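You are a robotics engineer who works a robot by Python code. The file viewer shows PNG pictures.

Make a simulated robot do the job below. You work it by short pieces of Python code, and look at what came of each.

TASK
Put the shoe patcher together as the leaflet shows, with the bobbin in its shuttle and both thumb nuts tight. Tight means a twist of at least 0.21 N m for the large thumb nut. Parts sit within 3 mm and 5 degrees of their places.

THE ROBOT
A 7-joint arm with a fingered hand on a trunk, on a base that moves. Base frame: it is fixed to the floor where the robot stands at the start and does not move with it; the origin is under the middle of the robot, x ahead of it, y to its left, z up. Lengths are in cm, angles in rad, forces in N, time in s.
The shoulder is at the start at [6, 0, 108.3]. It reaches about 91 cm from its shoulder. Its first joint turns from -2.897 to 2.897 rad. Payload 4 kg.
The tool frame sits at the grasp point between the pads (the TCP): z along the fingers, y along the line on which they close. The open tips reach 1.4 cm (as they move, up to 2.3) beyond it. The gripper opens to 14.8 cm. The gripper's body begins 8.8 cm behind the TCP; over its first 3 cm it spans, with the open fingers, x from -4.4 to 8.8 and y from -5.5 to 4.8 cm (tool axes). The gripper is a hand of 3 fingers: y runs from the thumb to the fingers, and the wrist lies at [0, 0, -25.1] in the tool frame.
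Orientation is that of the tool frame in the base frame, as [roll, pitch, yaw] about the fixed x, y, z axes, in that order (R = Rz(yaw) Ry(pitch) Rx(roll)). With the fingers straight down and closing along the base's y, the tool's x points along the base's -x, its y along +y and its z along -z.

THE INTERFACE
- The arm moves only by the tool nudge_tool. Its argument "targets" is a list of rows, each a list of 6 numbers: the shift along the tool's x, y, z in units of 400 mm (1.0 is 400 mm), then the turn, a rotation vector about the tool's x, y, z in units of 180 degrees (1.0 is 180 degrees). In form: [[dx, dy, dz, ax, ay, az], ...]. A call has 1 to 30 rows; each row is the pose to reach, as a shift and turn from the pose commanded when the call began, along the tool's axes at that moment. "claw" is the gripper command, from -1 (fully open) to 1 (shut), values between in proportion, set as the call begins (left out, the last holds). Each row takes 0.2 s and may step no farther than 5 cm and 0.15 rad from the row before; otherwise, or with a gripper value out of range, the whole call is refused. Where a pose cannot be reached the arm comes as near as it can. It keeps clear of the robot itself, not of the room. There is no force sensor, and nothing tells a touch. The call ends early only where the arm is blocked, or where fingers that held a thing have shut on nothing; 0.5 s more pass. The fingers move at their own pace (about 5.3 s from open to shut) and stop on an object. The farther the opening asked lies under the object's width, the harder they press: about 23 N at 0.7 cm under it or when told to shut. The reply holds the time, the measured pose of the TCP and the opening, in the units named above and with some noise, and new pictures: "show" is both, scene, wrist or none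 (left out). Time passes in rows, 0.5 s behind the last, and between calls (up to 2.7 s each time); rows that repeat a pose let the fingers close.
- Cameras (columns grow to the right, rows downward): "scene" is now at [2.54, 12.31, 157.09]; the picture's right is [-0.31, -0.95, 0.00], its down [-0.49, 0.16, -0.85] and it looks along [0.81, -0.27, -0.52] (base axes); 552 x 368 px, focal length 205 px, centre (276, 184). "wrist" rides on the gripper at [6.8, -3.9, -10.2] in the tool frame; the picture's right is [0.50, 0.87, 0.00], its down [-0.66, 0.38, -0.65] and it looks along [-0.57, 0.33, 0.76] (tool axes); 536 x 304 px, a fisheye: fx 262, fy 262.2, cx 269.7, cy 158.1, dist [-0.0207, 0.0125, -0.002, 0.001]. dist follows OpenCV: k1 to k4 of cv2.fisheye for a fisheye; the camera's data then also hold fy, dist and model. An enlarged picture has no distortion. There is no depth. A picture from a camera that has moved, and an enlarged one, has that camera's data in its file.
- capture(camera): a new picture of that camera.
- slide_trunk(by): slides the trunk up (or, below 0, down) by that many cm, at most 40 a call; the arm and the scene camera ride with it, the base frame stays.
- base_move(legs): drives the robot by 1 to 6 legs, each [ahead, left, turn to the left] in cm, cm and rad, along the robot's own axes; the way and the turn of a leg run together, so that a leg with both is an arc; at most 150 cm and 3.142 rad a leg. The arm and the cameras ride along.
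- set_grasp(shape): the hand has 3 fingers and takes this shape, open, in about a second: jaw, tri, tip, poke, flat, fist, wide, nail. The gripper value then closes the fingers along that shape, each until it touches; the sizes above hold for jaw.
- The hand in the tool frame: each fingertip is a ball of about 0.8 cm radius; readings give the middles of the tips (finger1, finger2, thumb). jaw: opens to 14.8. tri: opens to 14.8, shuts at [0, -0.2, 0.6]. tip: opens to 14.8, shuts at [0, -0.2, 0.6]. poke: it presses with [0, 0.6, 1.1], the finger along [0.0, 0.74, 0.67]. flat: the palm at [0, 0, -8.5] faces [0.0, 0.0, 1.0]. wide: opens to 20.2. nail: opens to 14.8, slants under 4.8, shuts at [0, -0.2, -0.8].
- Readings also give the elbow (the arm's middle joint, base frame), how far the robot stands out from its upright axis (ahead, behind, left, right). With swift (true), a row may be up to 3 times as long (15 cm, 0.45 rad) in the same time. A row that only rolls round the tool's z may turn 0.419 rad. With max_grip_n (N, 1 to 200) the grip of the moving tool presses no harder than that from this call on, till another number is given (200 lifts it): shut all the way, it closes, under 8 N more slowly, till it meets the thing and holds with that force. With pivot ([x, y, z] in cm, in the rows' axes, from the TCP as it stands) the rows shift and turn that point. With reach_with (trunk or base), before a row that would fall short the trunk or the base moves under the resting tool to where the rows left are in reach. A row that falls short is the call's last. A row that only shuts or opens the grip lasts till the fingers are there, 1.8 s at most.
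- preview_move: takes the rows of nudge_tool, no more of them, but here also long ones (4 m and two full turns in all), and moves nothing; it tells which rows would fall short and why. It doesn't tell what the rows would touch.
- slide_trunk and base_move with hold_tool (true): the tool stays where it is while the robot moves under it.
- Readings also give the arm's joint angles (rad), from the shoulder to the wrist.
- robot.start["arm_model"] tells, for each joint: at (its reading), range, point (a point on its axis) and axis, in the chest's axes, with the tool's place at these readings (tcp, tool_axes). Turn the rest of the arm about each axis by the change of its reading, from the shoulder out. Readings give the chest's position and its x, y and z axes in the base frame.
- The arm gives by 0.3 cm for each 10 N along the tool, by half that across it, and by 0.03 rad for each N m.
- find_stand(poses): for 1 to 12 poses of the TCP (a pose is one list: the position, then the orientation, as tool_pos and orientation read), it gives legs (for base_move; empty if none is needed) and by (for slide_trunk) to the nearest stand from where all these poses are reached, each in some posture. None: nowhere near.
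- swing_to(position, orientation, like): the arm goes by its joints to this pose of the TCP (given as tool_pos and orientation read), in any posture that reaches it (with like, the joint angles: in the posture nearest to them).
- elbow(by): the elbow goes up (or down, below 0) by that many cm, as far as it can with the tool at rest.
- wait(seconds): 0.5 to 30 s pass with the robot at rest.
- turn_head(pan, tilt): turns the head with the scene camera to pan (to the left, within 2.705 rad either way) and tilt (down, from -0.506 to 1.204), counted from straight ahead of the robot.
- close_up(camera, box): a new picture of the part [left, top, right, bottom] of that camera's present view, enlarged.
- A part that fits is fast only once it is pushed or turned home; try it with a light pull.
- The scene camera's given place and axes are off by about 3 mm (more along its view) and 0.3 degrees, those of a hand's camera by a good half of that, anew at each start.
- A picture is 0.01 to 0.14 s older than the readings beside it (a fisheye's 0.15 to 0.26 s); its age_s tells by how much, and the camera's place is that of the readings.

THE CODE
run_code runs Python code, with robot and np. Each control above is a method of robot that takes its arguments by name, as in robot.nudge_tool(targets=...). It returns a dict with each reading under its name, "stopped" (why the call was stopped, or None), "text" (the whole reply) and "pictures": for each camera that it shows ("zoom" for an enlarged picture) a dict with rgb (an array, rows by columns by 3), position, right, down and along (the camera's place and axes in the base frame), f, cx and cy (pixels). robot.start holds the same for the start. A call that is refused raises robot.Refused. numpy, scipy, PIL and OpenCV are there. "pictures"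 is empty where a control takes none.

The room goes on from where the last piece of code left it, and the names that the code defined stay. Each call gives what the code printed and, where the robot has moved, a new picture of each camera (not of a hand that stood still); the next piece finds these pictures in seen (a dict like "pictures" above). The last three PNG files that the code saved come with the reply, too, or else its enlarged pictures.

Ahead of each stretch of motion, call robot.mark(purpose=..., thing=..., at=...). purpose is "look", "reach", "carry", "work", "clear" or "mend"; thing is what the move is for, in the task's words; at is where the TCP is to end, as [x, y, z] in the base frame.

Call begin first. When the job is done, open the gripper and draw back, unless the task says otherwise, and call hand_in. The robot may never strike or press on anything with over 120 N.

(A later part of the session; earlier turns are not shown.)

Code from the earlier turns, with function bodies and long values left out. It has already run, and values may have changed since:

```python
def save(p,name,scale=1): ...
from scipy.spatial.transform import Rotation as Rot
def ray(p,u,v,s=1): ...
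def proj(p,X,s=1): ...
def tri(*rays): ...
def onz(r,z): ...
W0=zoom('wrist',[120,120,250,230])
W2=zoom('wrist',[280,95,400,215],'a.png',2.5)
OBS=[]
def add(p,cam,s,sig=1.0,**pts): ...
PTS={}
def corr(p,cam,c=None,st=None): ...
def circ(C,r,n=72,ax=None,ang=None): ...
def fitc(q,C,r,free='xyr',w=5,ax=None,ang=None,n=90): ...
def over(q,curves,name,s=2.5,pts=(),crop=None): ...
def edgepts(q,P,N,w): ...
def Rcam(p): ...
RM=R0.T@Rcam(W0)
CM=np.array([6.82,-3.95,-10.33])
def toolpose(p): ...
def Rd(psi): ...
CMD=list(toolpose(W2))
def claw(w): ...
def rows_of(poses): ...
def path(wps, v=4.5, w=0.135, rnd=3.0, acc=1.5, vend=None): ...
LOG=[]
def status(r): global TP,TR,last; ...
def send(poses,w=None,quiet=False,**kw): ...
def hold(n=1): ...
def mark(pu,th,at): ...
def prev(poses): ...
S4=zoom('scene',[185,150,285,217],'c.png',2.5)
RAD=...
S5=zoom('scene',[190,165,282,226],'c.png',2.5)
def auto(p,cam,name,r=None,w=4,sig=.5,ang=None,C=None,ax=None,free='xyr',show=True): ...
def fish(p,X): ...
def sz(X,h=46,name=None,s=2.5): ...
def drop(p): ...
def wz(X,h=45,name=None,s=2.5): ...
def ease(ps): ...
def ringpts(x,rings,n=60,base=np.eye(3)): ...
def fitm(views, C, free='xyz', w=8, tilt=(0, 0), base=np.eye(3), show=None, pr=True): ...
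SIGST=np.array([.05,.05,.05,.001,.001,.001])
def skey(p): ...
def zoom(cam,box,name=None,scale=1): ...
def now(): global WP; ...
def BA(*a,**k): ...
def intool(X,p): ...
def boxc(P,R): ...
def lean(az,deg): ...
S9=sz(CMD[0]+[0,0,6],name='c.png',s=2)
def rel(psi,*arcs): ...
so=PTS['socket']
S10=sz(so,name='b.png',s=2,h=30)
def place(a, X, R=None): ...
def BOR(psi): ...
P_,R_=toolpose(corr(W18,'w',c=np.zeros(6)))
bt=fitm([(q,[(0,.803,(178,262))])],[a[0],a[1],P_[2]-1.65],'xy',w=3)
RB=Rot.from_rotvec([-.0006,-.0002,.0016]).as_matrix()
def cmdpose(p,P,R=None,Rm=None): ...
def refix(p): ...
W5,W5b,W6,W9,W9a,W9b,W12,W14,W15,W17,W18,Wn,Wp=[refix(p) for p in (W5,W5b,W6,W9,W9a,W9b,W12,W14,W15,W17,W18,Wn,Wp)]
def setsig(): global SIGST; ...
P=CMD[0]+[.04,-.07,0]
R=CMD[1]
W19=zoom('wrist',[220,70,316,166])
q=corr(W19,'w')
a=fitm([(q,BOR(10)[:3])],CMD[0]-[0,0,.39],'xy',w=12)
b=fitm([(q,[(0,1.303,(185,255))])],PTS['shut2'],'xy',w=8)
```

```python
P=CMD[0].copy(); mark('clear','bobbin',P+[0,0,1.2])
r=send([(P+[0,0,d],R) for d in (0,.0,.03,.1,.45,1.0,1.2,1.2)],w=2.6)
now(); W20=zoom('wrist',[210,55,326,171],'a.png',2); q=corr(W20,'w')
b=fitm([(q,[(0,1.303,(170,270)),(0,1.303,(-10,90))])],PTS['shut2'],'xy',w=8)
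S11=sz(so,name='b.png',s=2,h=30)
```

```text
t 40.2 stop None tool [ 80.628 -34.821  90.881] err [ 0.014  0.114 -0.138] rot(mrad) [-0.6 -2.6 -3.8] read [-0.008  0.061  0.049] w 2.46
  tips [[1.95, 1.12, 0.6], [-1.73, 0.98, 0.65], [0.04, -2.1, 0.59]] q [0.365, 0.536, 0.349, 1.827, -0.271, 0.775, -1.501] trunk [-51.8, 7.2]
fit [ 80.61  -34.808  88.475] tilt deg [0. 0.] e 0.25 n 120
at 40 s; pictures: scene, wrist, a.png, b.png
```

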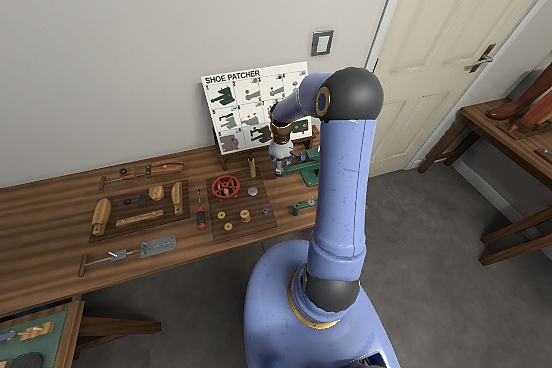

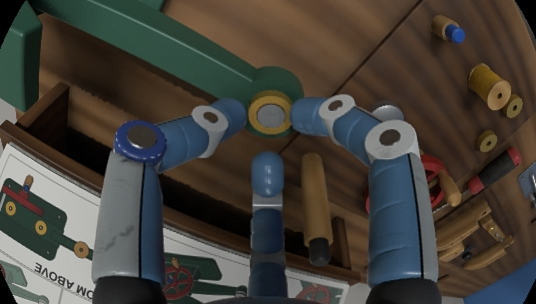

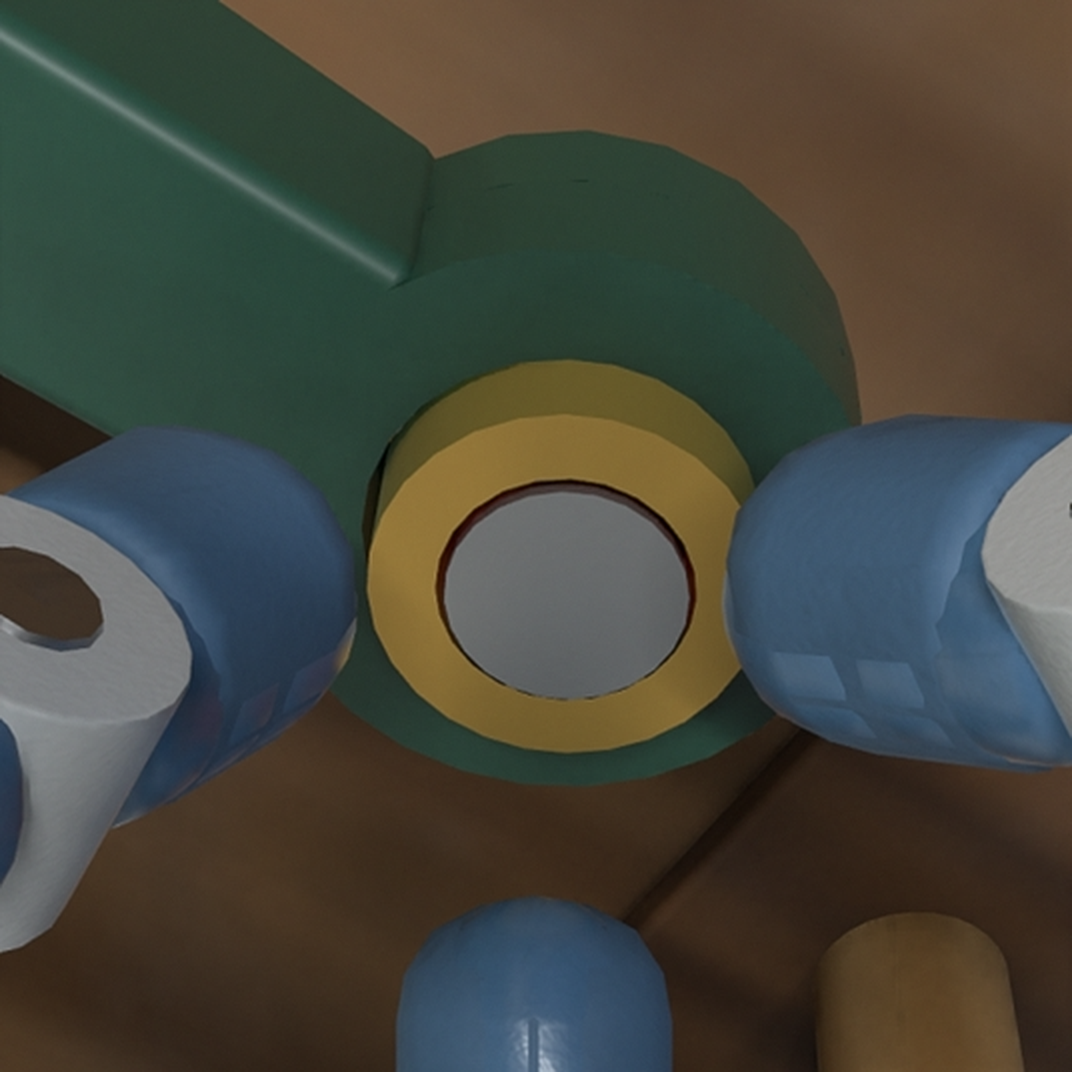

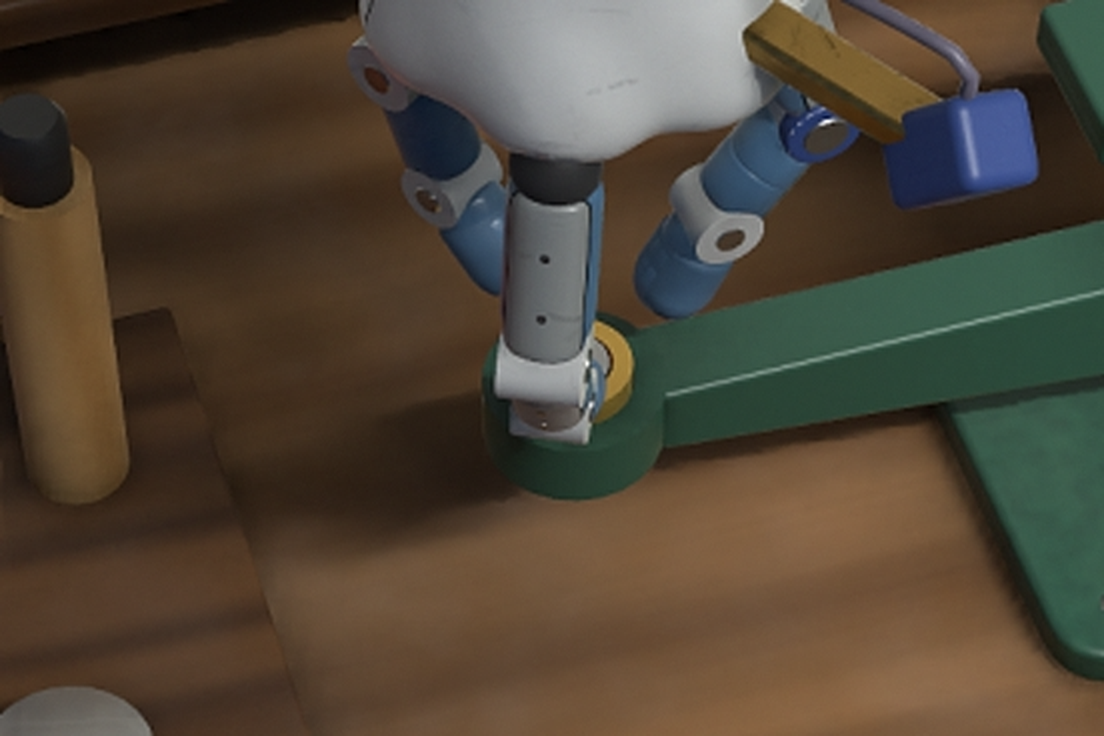

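```python
ca=PTS['cap']; gc=np.array([ca[0],ca[1],80.22]); Rc=Rd(-25)
mark('reach','cap',gc)
ps=ease(path([(CMD[0]+[0,0,2],None),([ca[0]-.5,ca[1]-1,92],Rc),(gc+[0,0,3.5],Rc)],v=3,acc=1.2))
r=send(ps,w=5.4)
now(); W21=wz(ca,65,'a.png',2); auto(W21,'w','cap',w=12)
for n in 'hub spool nutB pin'.split(): auto(wz(PTS[n],35),'w',n,w=10 if n!='pin' else 5)
BA(['cap','socket','shut2'],states=2)
q=corr(W21,'w'); v=fitc(q,PTS['cap'],2.1,w=4)[0]; print(v,fitc(q,v[:3]-[0,0,1.0],v[3],'z',w=4,ang=(140,230)))
S12=sz(PTS['socket']+[0,6,0],name='b.png',s=2)
```

```text
t 42.7 stop None tool [ 77.844 -22.183  83.544] err [-0.049  0.086 -0.176] rot(mrad) [-0.2  0.7 -1.2] read [0.066 0.103 0.186] w 5.16
  tips [[3.0, 1.88, 0.61], [-3.02, 1.84, 0.67], [0.07, -3.47, 0.61]] q [-0.019, 0.677, 0.211, 1.833, -0.218, 0.654, -0.658] trunk [-51.8, 7.2]
cap [ 77.8   -22.244  79.741   2.078] 0.15 90 
hub [ 81.592 -10.835  82.524   0.927] 0.27 7 REJECT
not in view 394.1259777568392 -91.90034963088573
spool outside
nutB [68.578 -8.74  80.03   0.426] 0.05 90 
not in view 190.10697230312687 -89.18388205316575
pin outside
st [ 74.18 -39.65 100.41] [-0.015  0.019  0.07 ] [ 0.6  0.6 -0.4] [0.02 0.02 0.02]
st [ 70.   -22.87  93.88] [ 0.023 -0.018  0.068] [-0.2 -0.8 -0.2] [0.02 0.02 0.02]
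cost 53.7 calw [0.1593, -0.027, 0.093, 0.0022, -0.0034, 0.0032] sd [0.0435, 0.1079, 0.147, 0.001, 0.001, 0.0012]
cals [-0.0306, -0.2283, 0.0399, -0.0002, -0.0019, -0.0011]
cap [ 77.89  -22.263  79.733] [0.04 0.04 0.18] 2.095 [0.3 0.6 0.6 0.3 0.1 0.1 0.2 0.1 0.3 0.2]
socket [ 80.606 -34.88   87.782] [0.05 0.04 0.18] 1.337 [1.1 0.4 1.7 0.5 0.5]
shut2 [ 80.577 -34.876  88.48 ] [0.04 0.04 0.18] 0.85 [0.1 0.1 0.1]
[ 77.889 -22.263  79.733   2.093] (array([ 77.889, -22.263,  78.714,   2.093]), 0.2, 90)
at 43 s; pictures: scene, wrist, a.png, b.png
```

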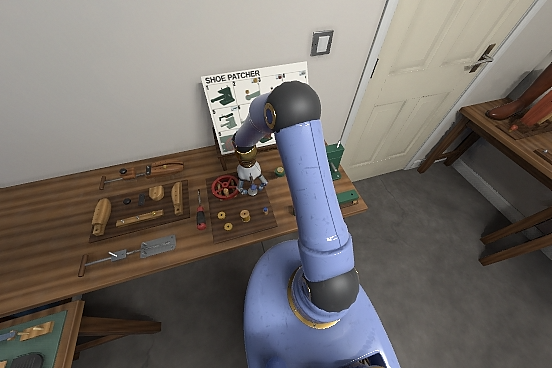

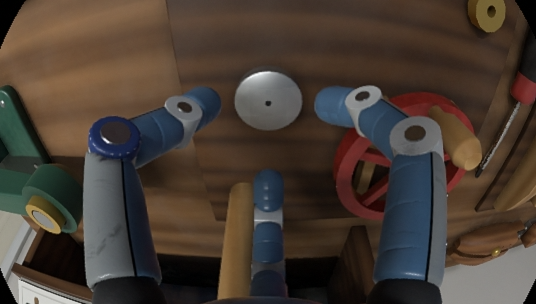

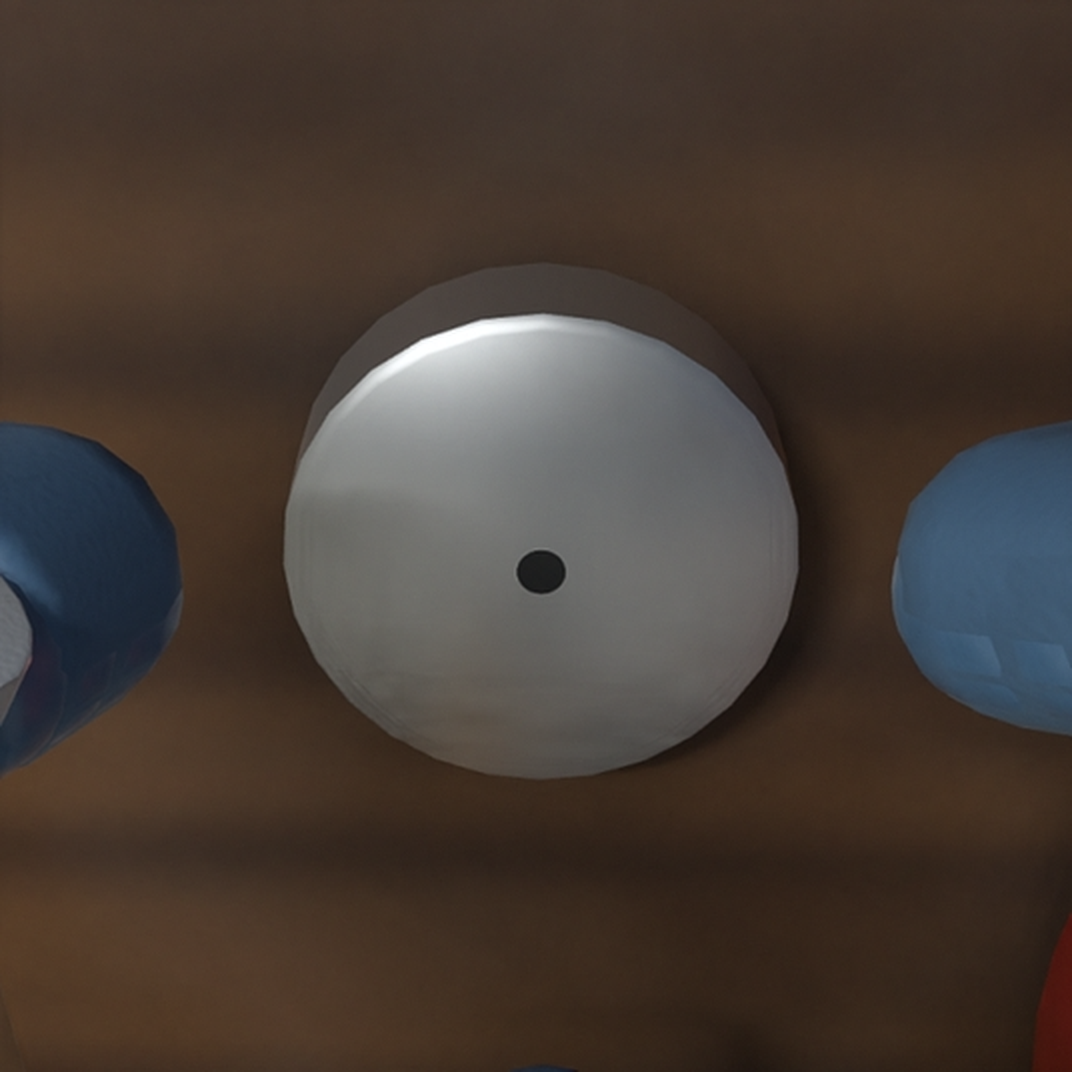

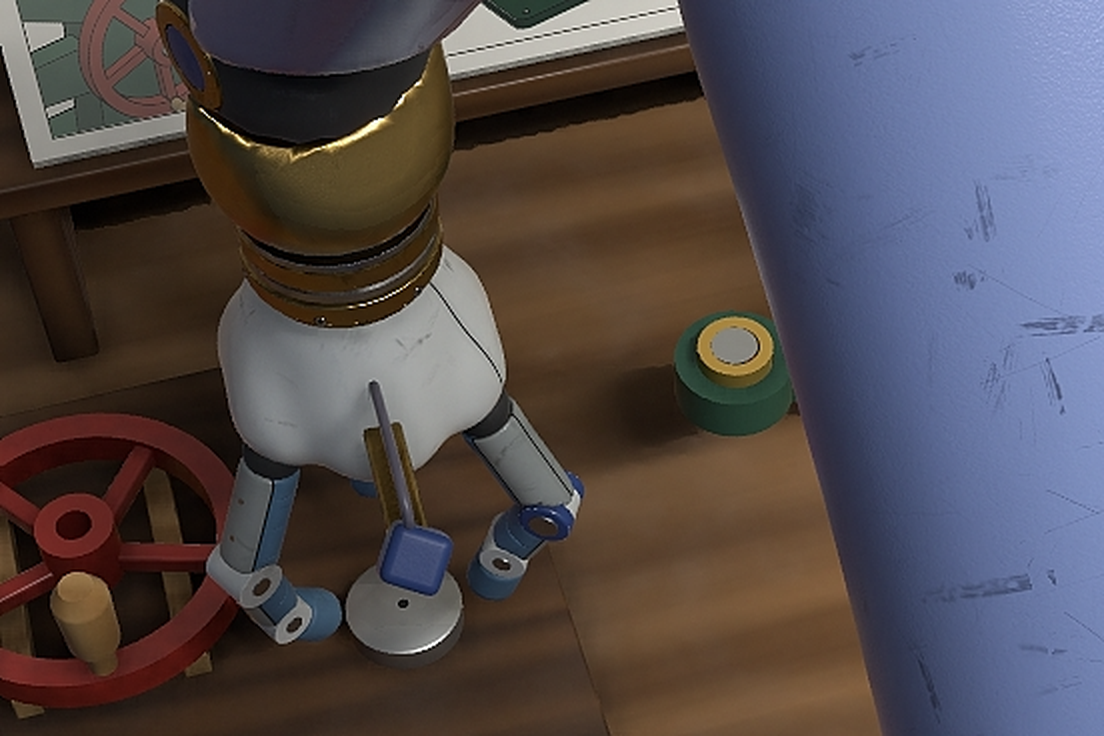

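```python
ca=PTS['cap']; gc=np.array([ca[0],ca[1],80.12]); mark('reach','cap',gc)
r=send(ease(path([(gc,Rc)],v=1.5,acc=.8)))
now(); W22=zoom('wrist',[200,70,336,206]); q=corr(W22,'w')
def CAR(psi,full=False): return [(0,2.095,a) for a in rel(psi,(-35,35),(95,160),(-160,-95))]+[(-1.02,2.095,a) for a in rel(psi,(-45,45))]+[(.11,.2,None)]
a0=fitm([(q,CAR(-25))],ca,'xy',w=10); print(intool(a0[:3],W22)); a1=fitm([(q,CAR(-25))],a0[:3],'xyzab',w=4); print(fitc(q,a0[:3]+[0,0,.11],.2,'zr',w=4))
r=send(hold(3),w=3.2,max_grip_n=8)
now(); W23=zoom('wrist',[200,70,336,206]); q=corr(W23,'w')
a=fitm([(q,CAR(-25))],a0[:3],'xyzab',w=10,show='a.png'); print(intool(a[:3],W23))
```

```text
t 44.6 stop None tool [ 77.853 -22.158  80.271] err [-0.037  0.104  0.151] rot(mrad) [ 1.4 -1.3  1.2] read [ 0.037 -0.012  0.039] w 5.49
  tips [[2.95, 1.81, 0.57], [-2.95, 1.69, 0.64], [0.07, -3.47, 0.61]] q [-0.035, 0.752, 0.192, 1.829, -0.237, 0.579, -0.644] trunk [-51.8, 7.2]
fit [ 77.801 -22.256  79.733] tilt deg [0. 0.] e 0.34 n 147
[ 0.083 -0.032  0.387]
fit [ 77.877 -22.248  79.58 ] tilt deg [ 0.1 -0.1] e 0.22 n 300
(array([ 77.801, -22.256,  79.781,   0.196]), 0.15, 90)
t 45.7 stop None tool [ 77.813 -22.125  80.265] err [-0.077  0.138  0.145] rot(mrad) [-2.9  1.7 -0.3] read [ 0.107 -0.005 -0.055] w 4.35
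  tips [[2.31, 1.31, 0.4], [-2.22, 1.2, 0.42], [0.04, -2.74, 0.49]] q [-0.038, 0.756, 0.188, 1.827, -0.239, 0.581, -0.641] trunk [-51.8, 7.2]
fit [ 77.805 -22.329  79.737] tilt deg [ 0.1 -0.2] e 0.23 n 300
[ 0.049 -0.094  0.383]
at 46 s; pictures: scene, wrist, a.png
```

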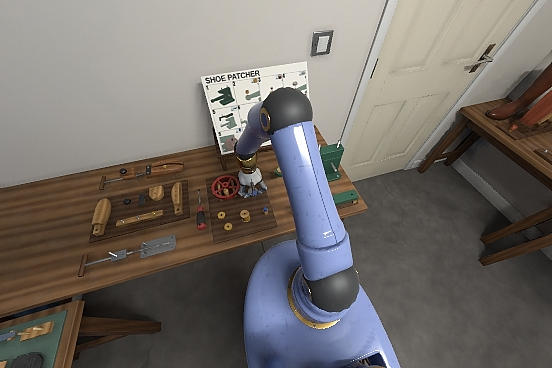

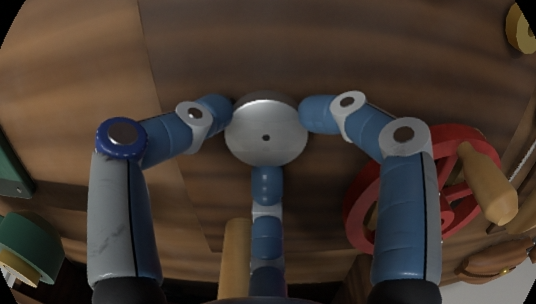

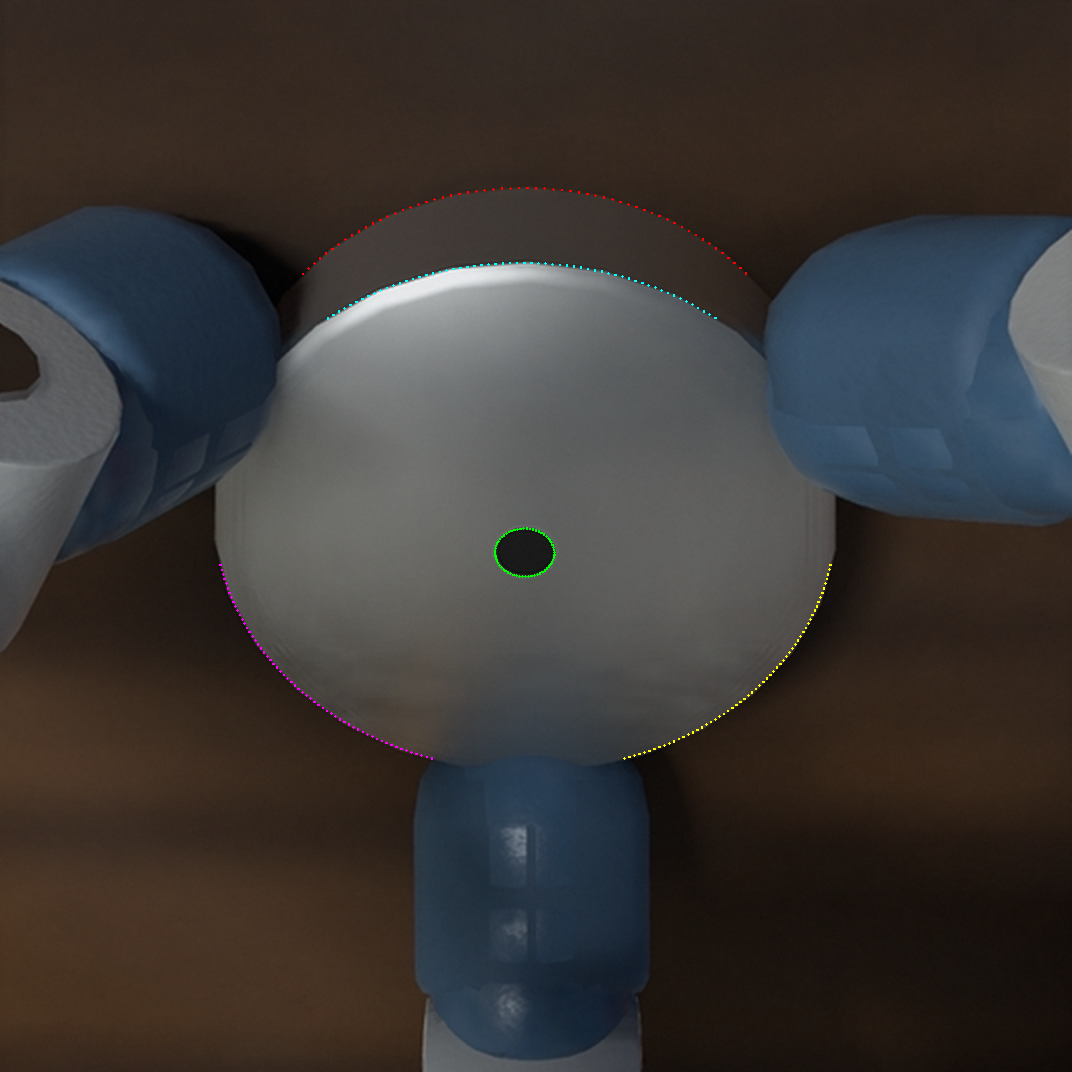

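```python
s2=PTS['shut2']; tc=np.array([s2[0],s2[1],PTS['socket'][2]+1.02+.38])
mark('carry','cap',tc)
r=send(path([(CMD[0]+[0,0,2.0],None)],v=1.2,acc=.7))
now(); p=zoom('wrist',[200,70,336,206]); a=fitm([(corr(p,'w'),CAR(-25))],CMD[0]+CMD[1]@[.05,-.09,.38],'xyzab',w=10); it=intool(a[:3],p); print(it)
if abs(r['width']-4.3)<0.3 and abs(it[2]-.38)<.15:
    r=send(ease(path([([CMD[0][0],CMD[0][1],91],None),(tc+[0,0,4.5],None),(tc+[0,0,3.2],None)],v=3,acc=1.2)))
    now(); W24=zoom('wrist',[200,50,336,186]); q=corr(W24,'w')
    a=fitm([(q,CAR(-25))],CMD[0]+CMD[1]@it,'xyzab',w=10,show='a.png'); print(intool(a[:3],W24))
    S13=sz(so,name='b.png',s=2,h=30)
```

```text
t 46.9 stop None tool [ 77.964 -22.259  82.089] err [ 0.074  0.004 -0.031] rot(mrad) [ 0.2 -1.1 -2.4] read [-0.044  0.109  0.051] w 4.37
  tips [[2.31, 1.31, 0.4], [-2.22, 1.2, 0.42], [0.04, -2.74, 0.49]] q [-0.026, 0.712, 0.202, 1.833, -0.227, 0.62, -0.651] trunk [-51.8, 7.2]
fit [ 77.805 -22.318  81.724] tilt deg [ 1.  -0.6] e 0.23 n 300
[ 0.054 -0.086  0.396]
t 49.7 stop None tool [ 80.53  -34.928  92.297] err [-0.047 -0.052 -0.085] rot(mrad) [-0.7 -1.   0.2] read [0.13  0.098 0.073] w 4.33
  tips [[2.31, 1.31, 0.4], [-2.15, 1.3, 0.44], [0.04, -2.74, 0.49]] q [0.272, 0.525, 0.229, 1.768, -0.15, 0.866, -0.995] trunk [-51.8, 7.2]
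fit [ 80.494 -34.922  91.956] tilt deg [1.  0.6] e 0.22 n 299
[ 0.057 -0.077  0.426]
at 50 s; pictures: scene, wrist, a.png, b.png
```

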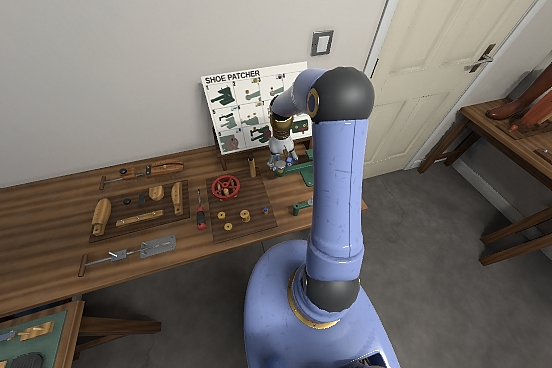

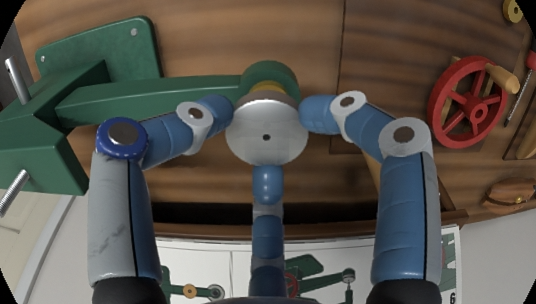

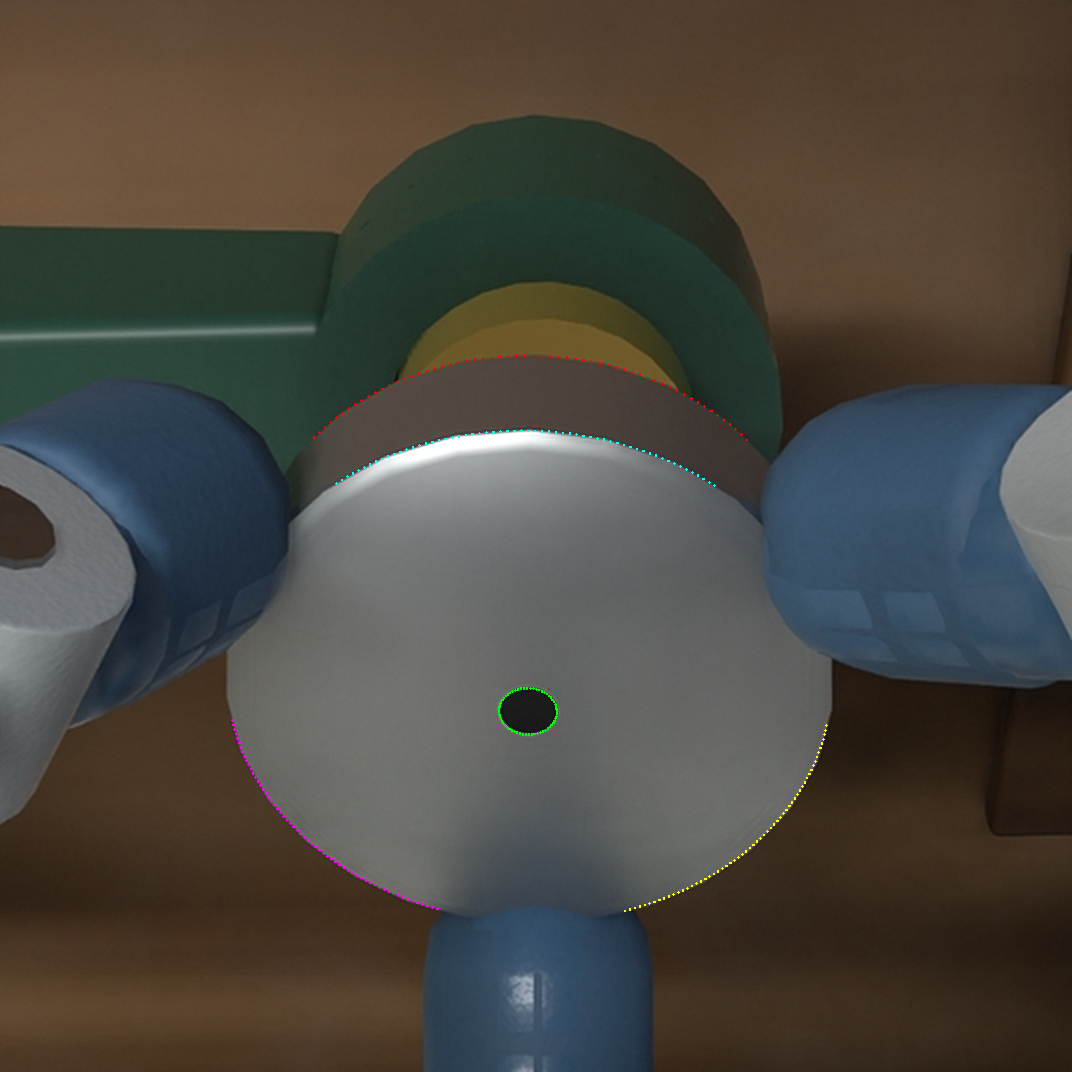

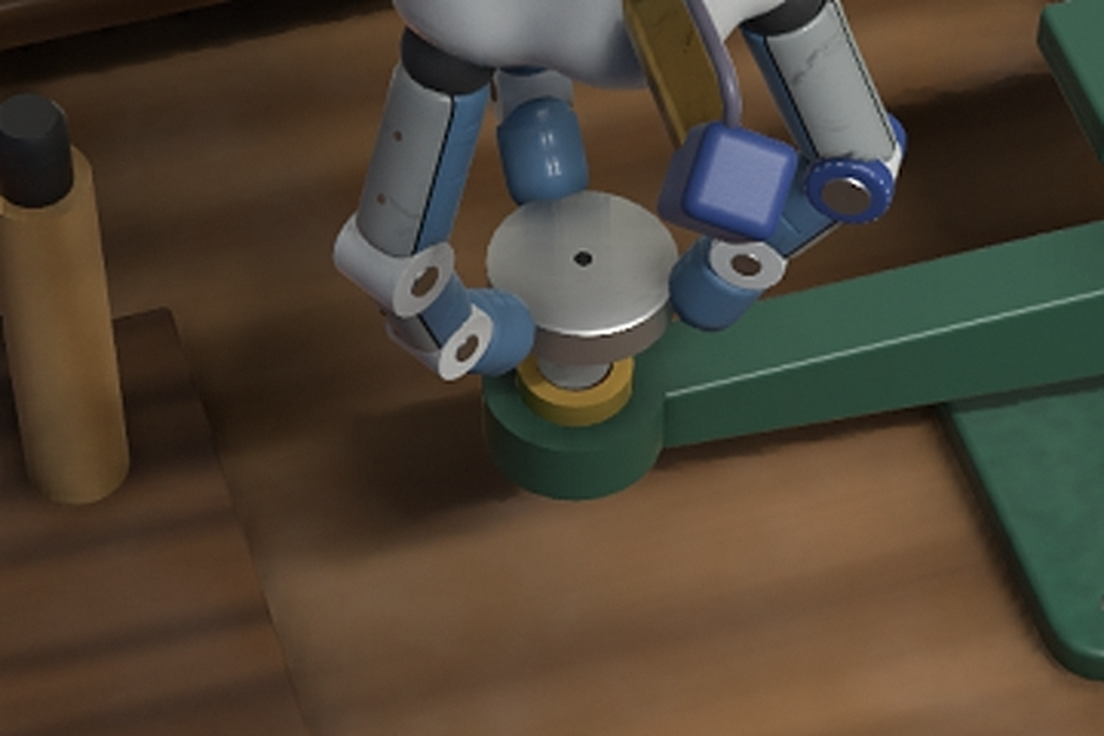

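```python
for n in 'hub nutB'.split(): auto(wz(PTS[n],30),'w',n,w=10)
auto(W24,'w','socket',r=2.095,ang=(100,255),w=8,free='xy')
BA(['socket','shut2'],states=1); q=corr(W24,'w')
a=fitm([(q,CAR(-25))],a[:3],'xyzab',w=6)
b=fitm([(q,[(0,1.303,(135,235))])],PTS['shut2'],'xy',w=8)
qs=corr(S12,'s'); print(fitc(qs,PTS['shut2'],1.303,'xy',w=3),fitc(qs,PTS['socket'],2.095,'xy',w=3,ang=(60,240)))
s2=(b[:3]+PTS['shut2'])/2
tg=place(a,s2+[0,0,1.02+.15])
r=send(ease(path([tg],v=1.0,acc=.6)))
now(); W25=zoom('wrist',[200,50,336,186]); q=corr(W25,'w')
a=fitm([(q,CAR(-25))],s2+[0,0,1.17],'xyzab',w=10,show='a.png'); print(intool(a[:3],W25))
b=fitm([(q,[(0,2.095,(135,235)),(-1.9,2.095,(130,240))][:1])],PTS['socket'],'xy',w=8)
S14=sz(so,name='b.png',s=2,h=30); qs=corr(S14,'s')
fitm([(qs,[(0,2.095,(20,100)),(0,2.095,(150,220)),(.11,.2,None)])],a[:3],'xy',w=6); fitm([(qs,[(0,2.095,(140,220))])],PTS['socket'],'xy',w=6)
```

```text
hub [ 81.526 -11.131  82.519   0.638] 0.04 90 
nutB [68.602 -8.692 80.026  0.426] 0.03 90 
socket [ 80.651 -34.844  87.782   2.095] 0.25 81 
st [ 72.67 -35.62 102.62] [-0.026 -0.025  0.001] [ 0.7  0.  -1.7] [0.02 0.02 0.02]
cost 58.4 calw [0.147, -0.023, 0.096, 0.0024, -0.0031, 0.0031] sd [0.0432, 0.1075, 0.1472, 0.001, 0.001, 0.0012]
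cals [-0.0285, -0.2559, 0.0576, -0.0004, -0.0019, -0.0017]
socket [ 80.628 -34.881  87.779] [0.05 0.04 0.18] 1.337 [0.9 0.3 1.4 0.8 0.4 0.4]
shut2 [ 80.584 -34.879  88.483] [0.04 0.04 0.18] 0.85 [0.1 0.2 0.1]
fit [ 80.472 -34.961  91.957] tilt deg [1.  0.6] e 0.21 n 299
fit [ 80.554 -34.869  88.483] tilt deg [0. 0.] e 0.13 n 59
(array([ 80.569, -34.86 ,  88.483,   1.303]), 0.07, 90) (array([ 80.652, -34.868,  87.779,   2.095]), 0.09, 87)
t 51.1 stop None tool [ 80.676 -34.771  90.014] err [ 0.006  0.01  -0.063] rot(mrad) [ 0.5  1.7 -1.2] read [0.014 0.111 0.066] w 4.33
  tips [[2.3, 1.36, 0.53], [-2.15, 1.23, 0.42], [0.04, -2.74, 0.49]] q [0.248, 0.56, 0.211, 1.791, -0.178, 0.799, -0.963] trunk [-51.8, 7.2]
fit [ 80.511 -34.825  89.646] tilt deg [-0.2 -2.5] e 0.23 n 300
[ 0.132 -0.102  0.43 ]
fit [ 80.666 -34.869  87.779] tilt deg [0. 0.] e 0.22 n 60
fit [ 80.447 -34.841  89.646] tilt deg [0. 0.] e 0.44 n 180
fit [ 80.64  -34.899  87.779] tilt deg [0. 0.] e 0.08 n 54
at 51 s; pictures: scene, wrist, a.png, b.png
```

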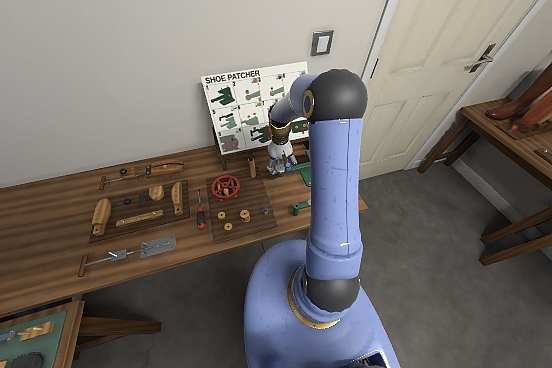

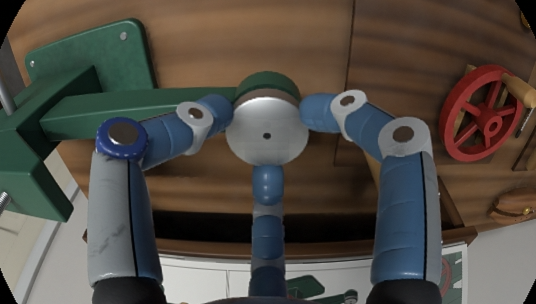

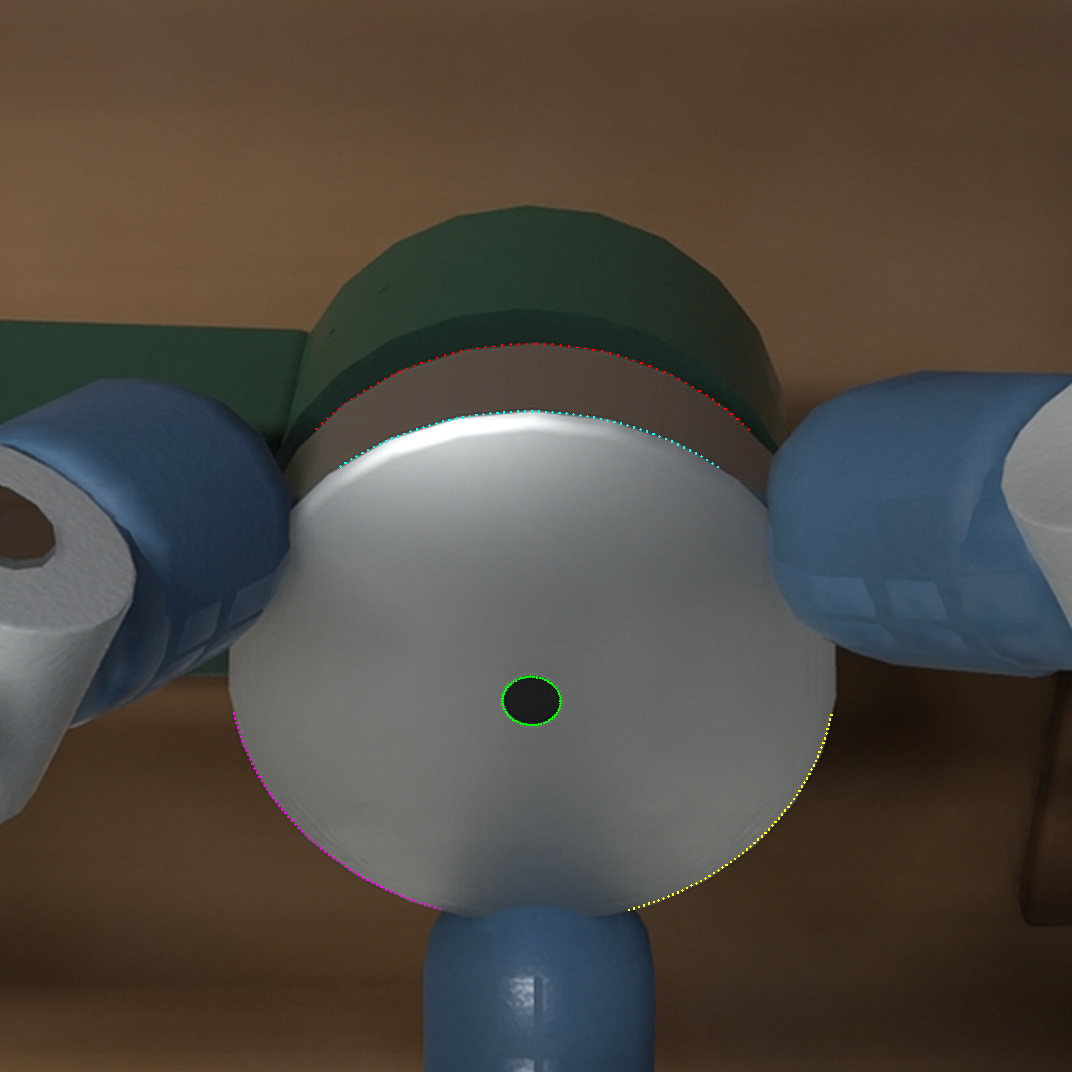

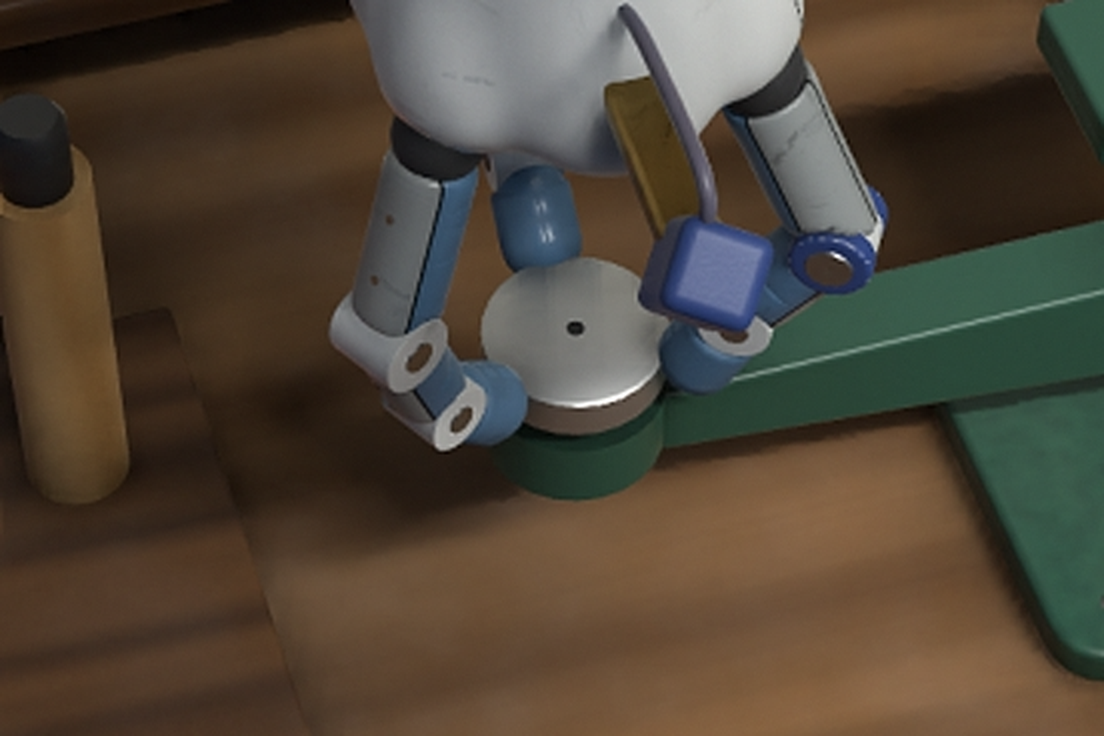

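```python
a[4]*=.8
P,R=place(a,[80.615,-34.86,89.62])
r=send([(P+[0,0,-d],R) for d in (0,.03,.12,.28,.48,.66,.78,.82,.82)])
now(); W26=zoom('wrist',[200,50,336,186]); q=corr(W26,'w')
a=fitm([(q,CAR(-25))],[80.615,-34.86,88.8],'xyzab',w=14,show='a.png'); print(intool(a[:3],W26))
b=fitm([(q,[(-1.9,2.095,(135,235))])],PTS['socket'],'xy',w=12)
b=fitm([(corr(W25,'w'),[(-1.9,2.095,(135,235))])],PTS['socket'],'xy',w=12)
S14=sz(so,name='b.png',s=2,h=30); qs=corr(S14,'s')
fitm([(qs,[(0,2.095,(20,100)),(0,2.095,(150,220)),(.11,.2,None)])],[80.6,-34.87,88.8],'yz',w=9)
```

```text
t 53.0 stop None tool [ 80.708 -34.647  89.238] err [-0.081  0.17   0.013] rot(mrad) [ 4.6 -1.1  0.8] read [ 0.142 -0.003  0.062] w 4.26
  tips [[2.3, 1.36, 0.53], [-2.29, 1.24, 0.48], [0.04, -2.74, 0.49]] q [0.251, 0.599, 0.213, 1.754, -0.173, 0.833, -0.974] trunk [-51.8, 7.2]
fit [ 80.67  -34.878  88.811] tilt deg [0.1 0.3] e 0.22 n 300
[ 0.076 -0.097  0.418]
fit [ 80.687 -34.869  87.779] tilt deg [0. 0.] e 0.29 n 60
fit [ 80.703 -34.874  87.779] tilt deg [0. 0.] e 0.26 n 60
fit [ 80.6   -34.886  88.924] tilt deg [0. 0.] e 0.18 n 180
at 53 s; pictures: scene, wrist, a.png, b.png
```

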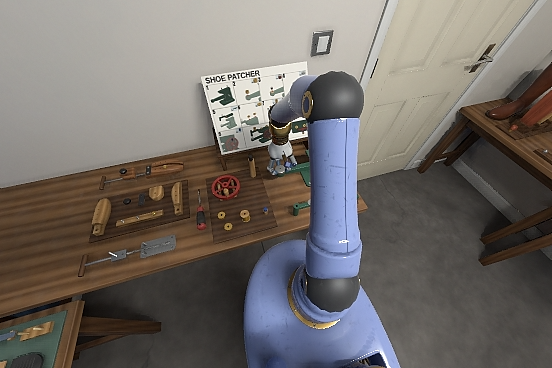

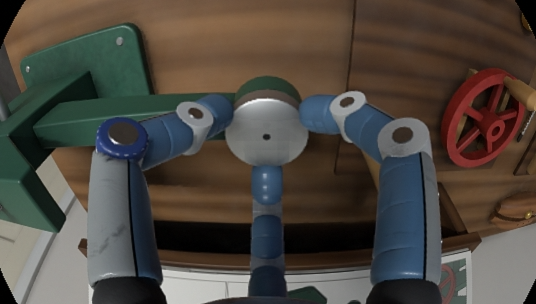

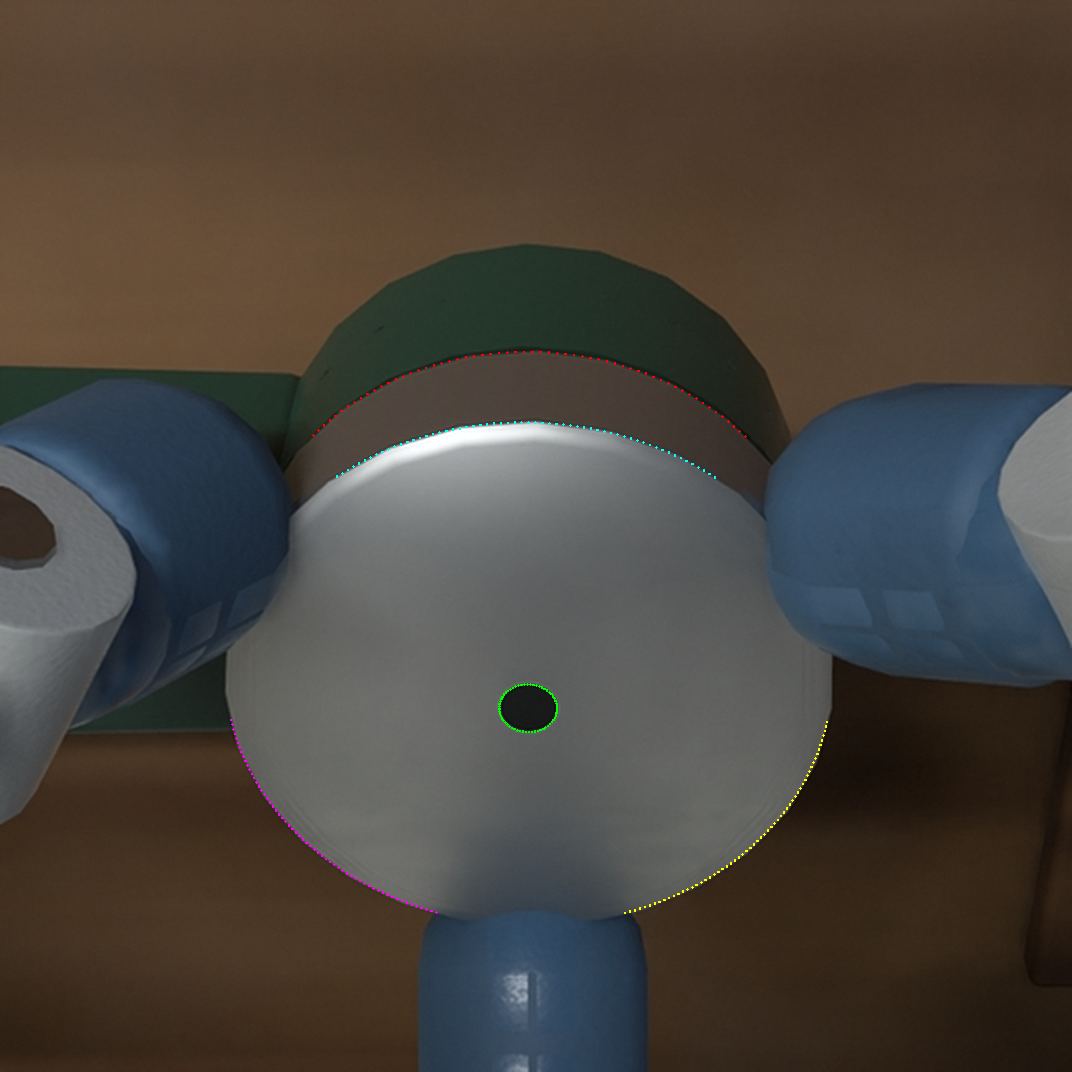

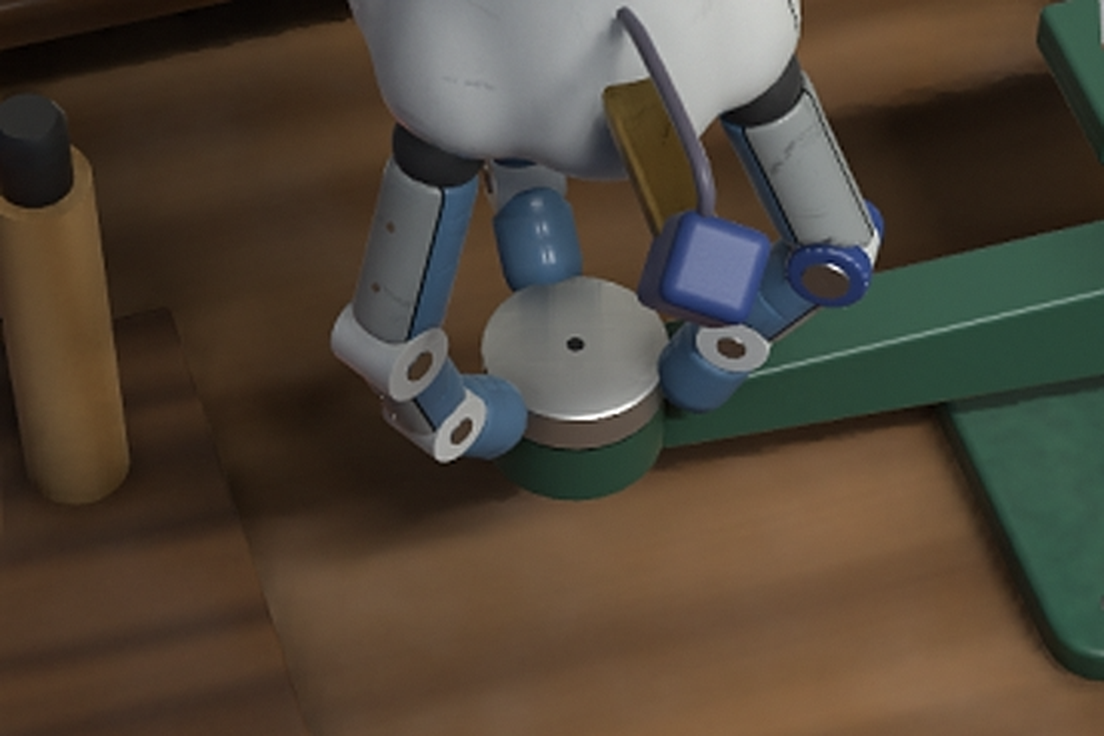

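```python
mark('work','cap',[80.63,-34.88,89.55])
P=CMD[0].copy(); R=CMD[1]
r=send([(P+[0,0,d],R) for d in (-.1,-.1,0,.5)],w=4.9)
def capz():
    p=sz(so,h=30); return fitm([(corr(p,'s'),[(0,2.095,(20,100)),(0,2.095,(150,220))])],[80.6,-34.87,88.85],'yz',w=9),p
ps=ease(path([([80.63,-34.88,91.0],Rc)],v=.8,acc=.6))
r=send(ps[:2]); r=send(ps[2:]+[([80.63,-34.88,z],Rc) for z in (90.95,90.85,90.75)],w=0.6,max_grip_n=20)
capz()
r=send([([80.63,-34.88,z],Rc) for z in (90.5,90.2,89.9,89.65,89.55,89.55)])
now(); W27=zoom('wrist',[200,50,336,186],'a.png',2); v,p=capz(); save(p,'b.png',2)
```

```text
t 54.8 stop None tool [ 80.863 -34.738  89.841] err [0.074 0.079 0.115] rot(mrad) [ 3.8 -1.5  0.5] read [ 0.027 -0.022  0.009] w 4.81
  tips [[2.77, 1.58, 0.6], [-2.86, 1.57, 0.64], [0.04, -3.31, 0.69]] q [0.251, 0.59, 0.215, 1.751, -0.169, 0.843, -0.976] trunk [-51.8, 7.2]
t 55.6 stop None tool [ 80.663 -34.698  90.683] err [-0.006  0.167 -0.007] rot(mrad) [0.7 2.3 0.1] read [ 0.057 -0.102  0.107] w 4.82
  tips [[2.77, 1.58, 0.6], [-2.86, 1.57, 0.64], [0.04, -3.31, 0.69]] q [0.264, 0.56, 0.222, 1.77, -0.162, 0.838, -0.984] trunk [-51.8, 7.2]
t 57.2 stop None tool [ 80.598 -34.897  90.728] err [-0.032 -0.017 -0.022] rot(mrad) [ 2.2 -0.8  0.5] read [ 0.092  0.087 -0.038] w 0.56
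  tips [[0.89, 0.49, 0.58], [-0.94, 0.47, 0.56], [0.1, -1.01, 0.67]] q [0.272, 0.553, 0.225, 1.78, -0.155, 0.826, -0.993] trunk [-51.8, 7.2]
fit [ 80.6   -34.863  88.937] tilt deg [0. 0.] e 0.12 n 84
t 58.7 stop None tool [ 80.606 -34.822  90.343] err [-0.024  0.058  0.793] rot(mrad) [ 2.3 -6.5  2.1] read [0.154 0.082 0.017] w 0.74
  tips [[1.04, 0.57, 0.59], [-0.96, 0.49, 0.57], [-0.01, -1.11, 0.49]] q [0.269, 0.564, 0.222, 1.778, -0.159, 0.813, -0.99] trunk [-51.8, 7.2]
fit [ 80.6   -34.849  88.811] tilt deg [0. 0.] e 0.23 n 100
at 59 s; pictures: scene, wrist, a.png, b.png
```

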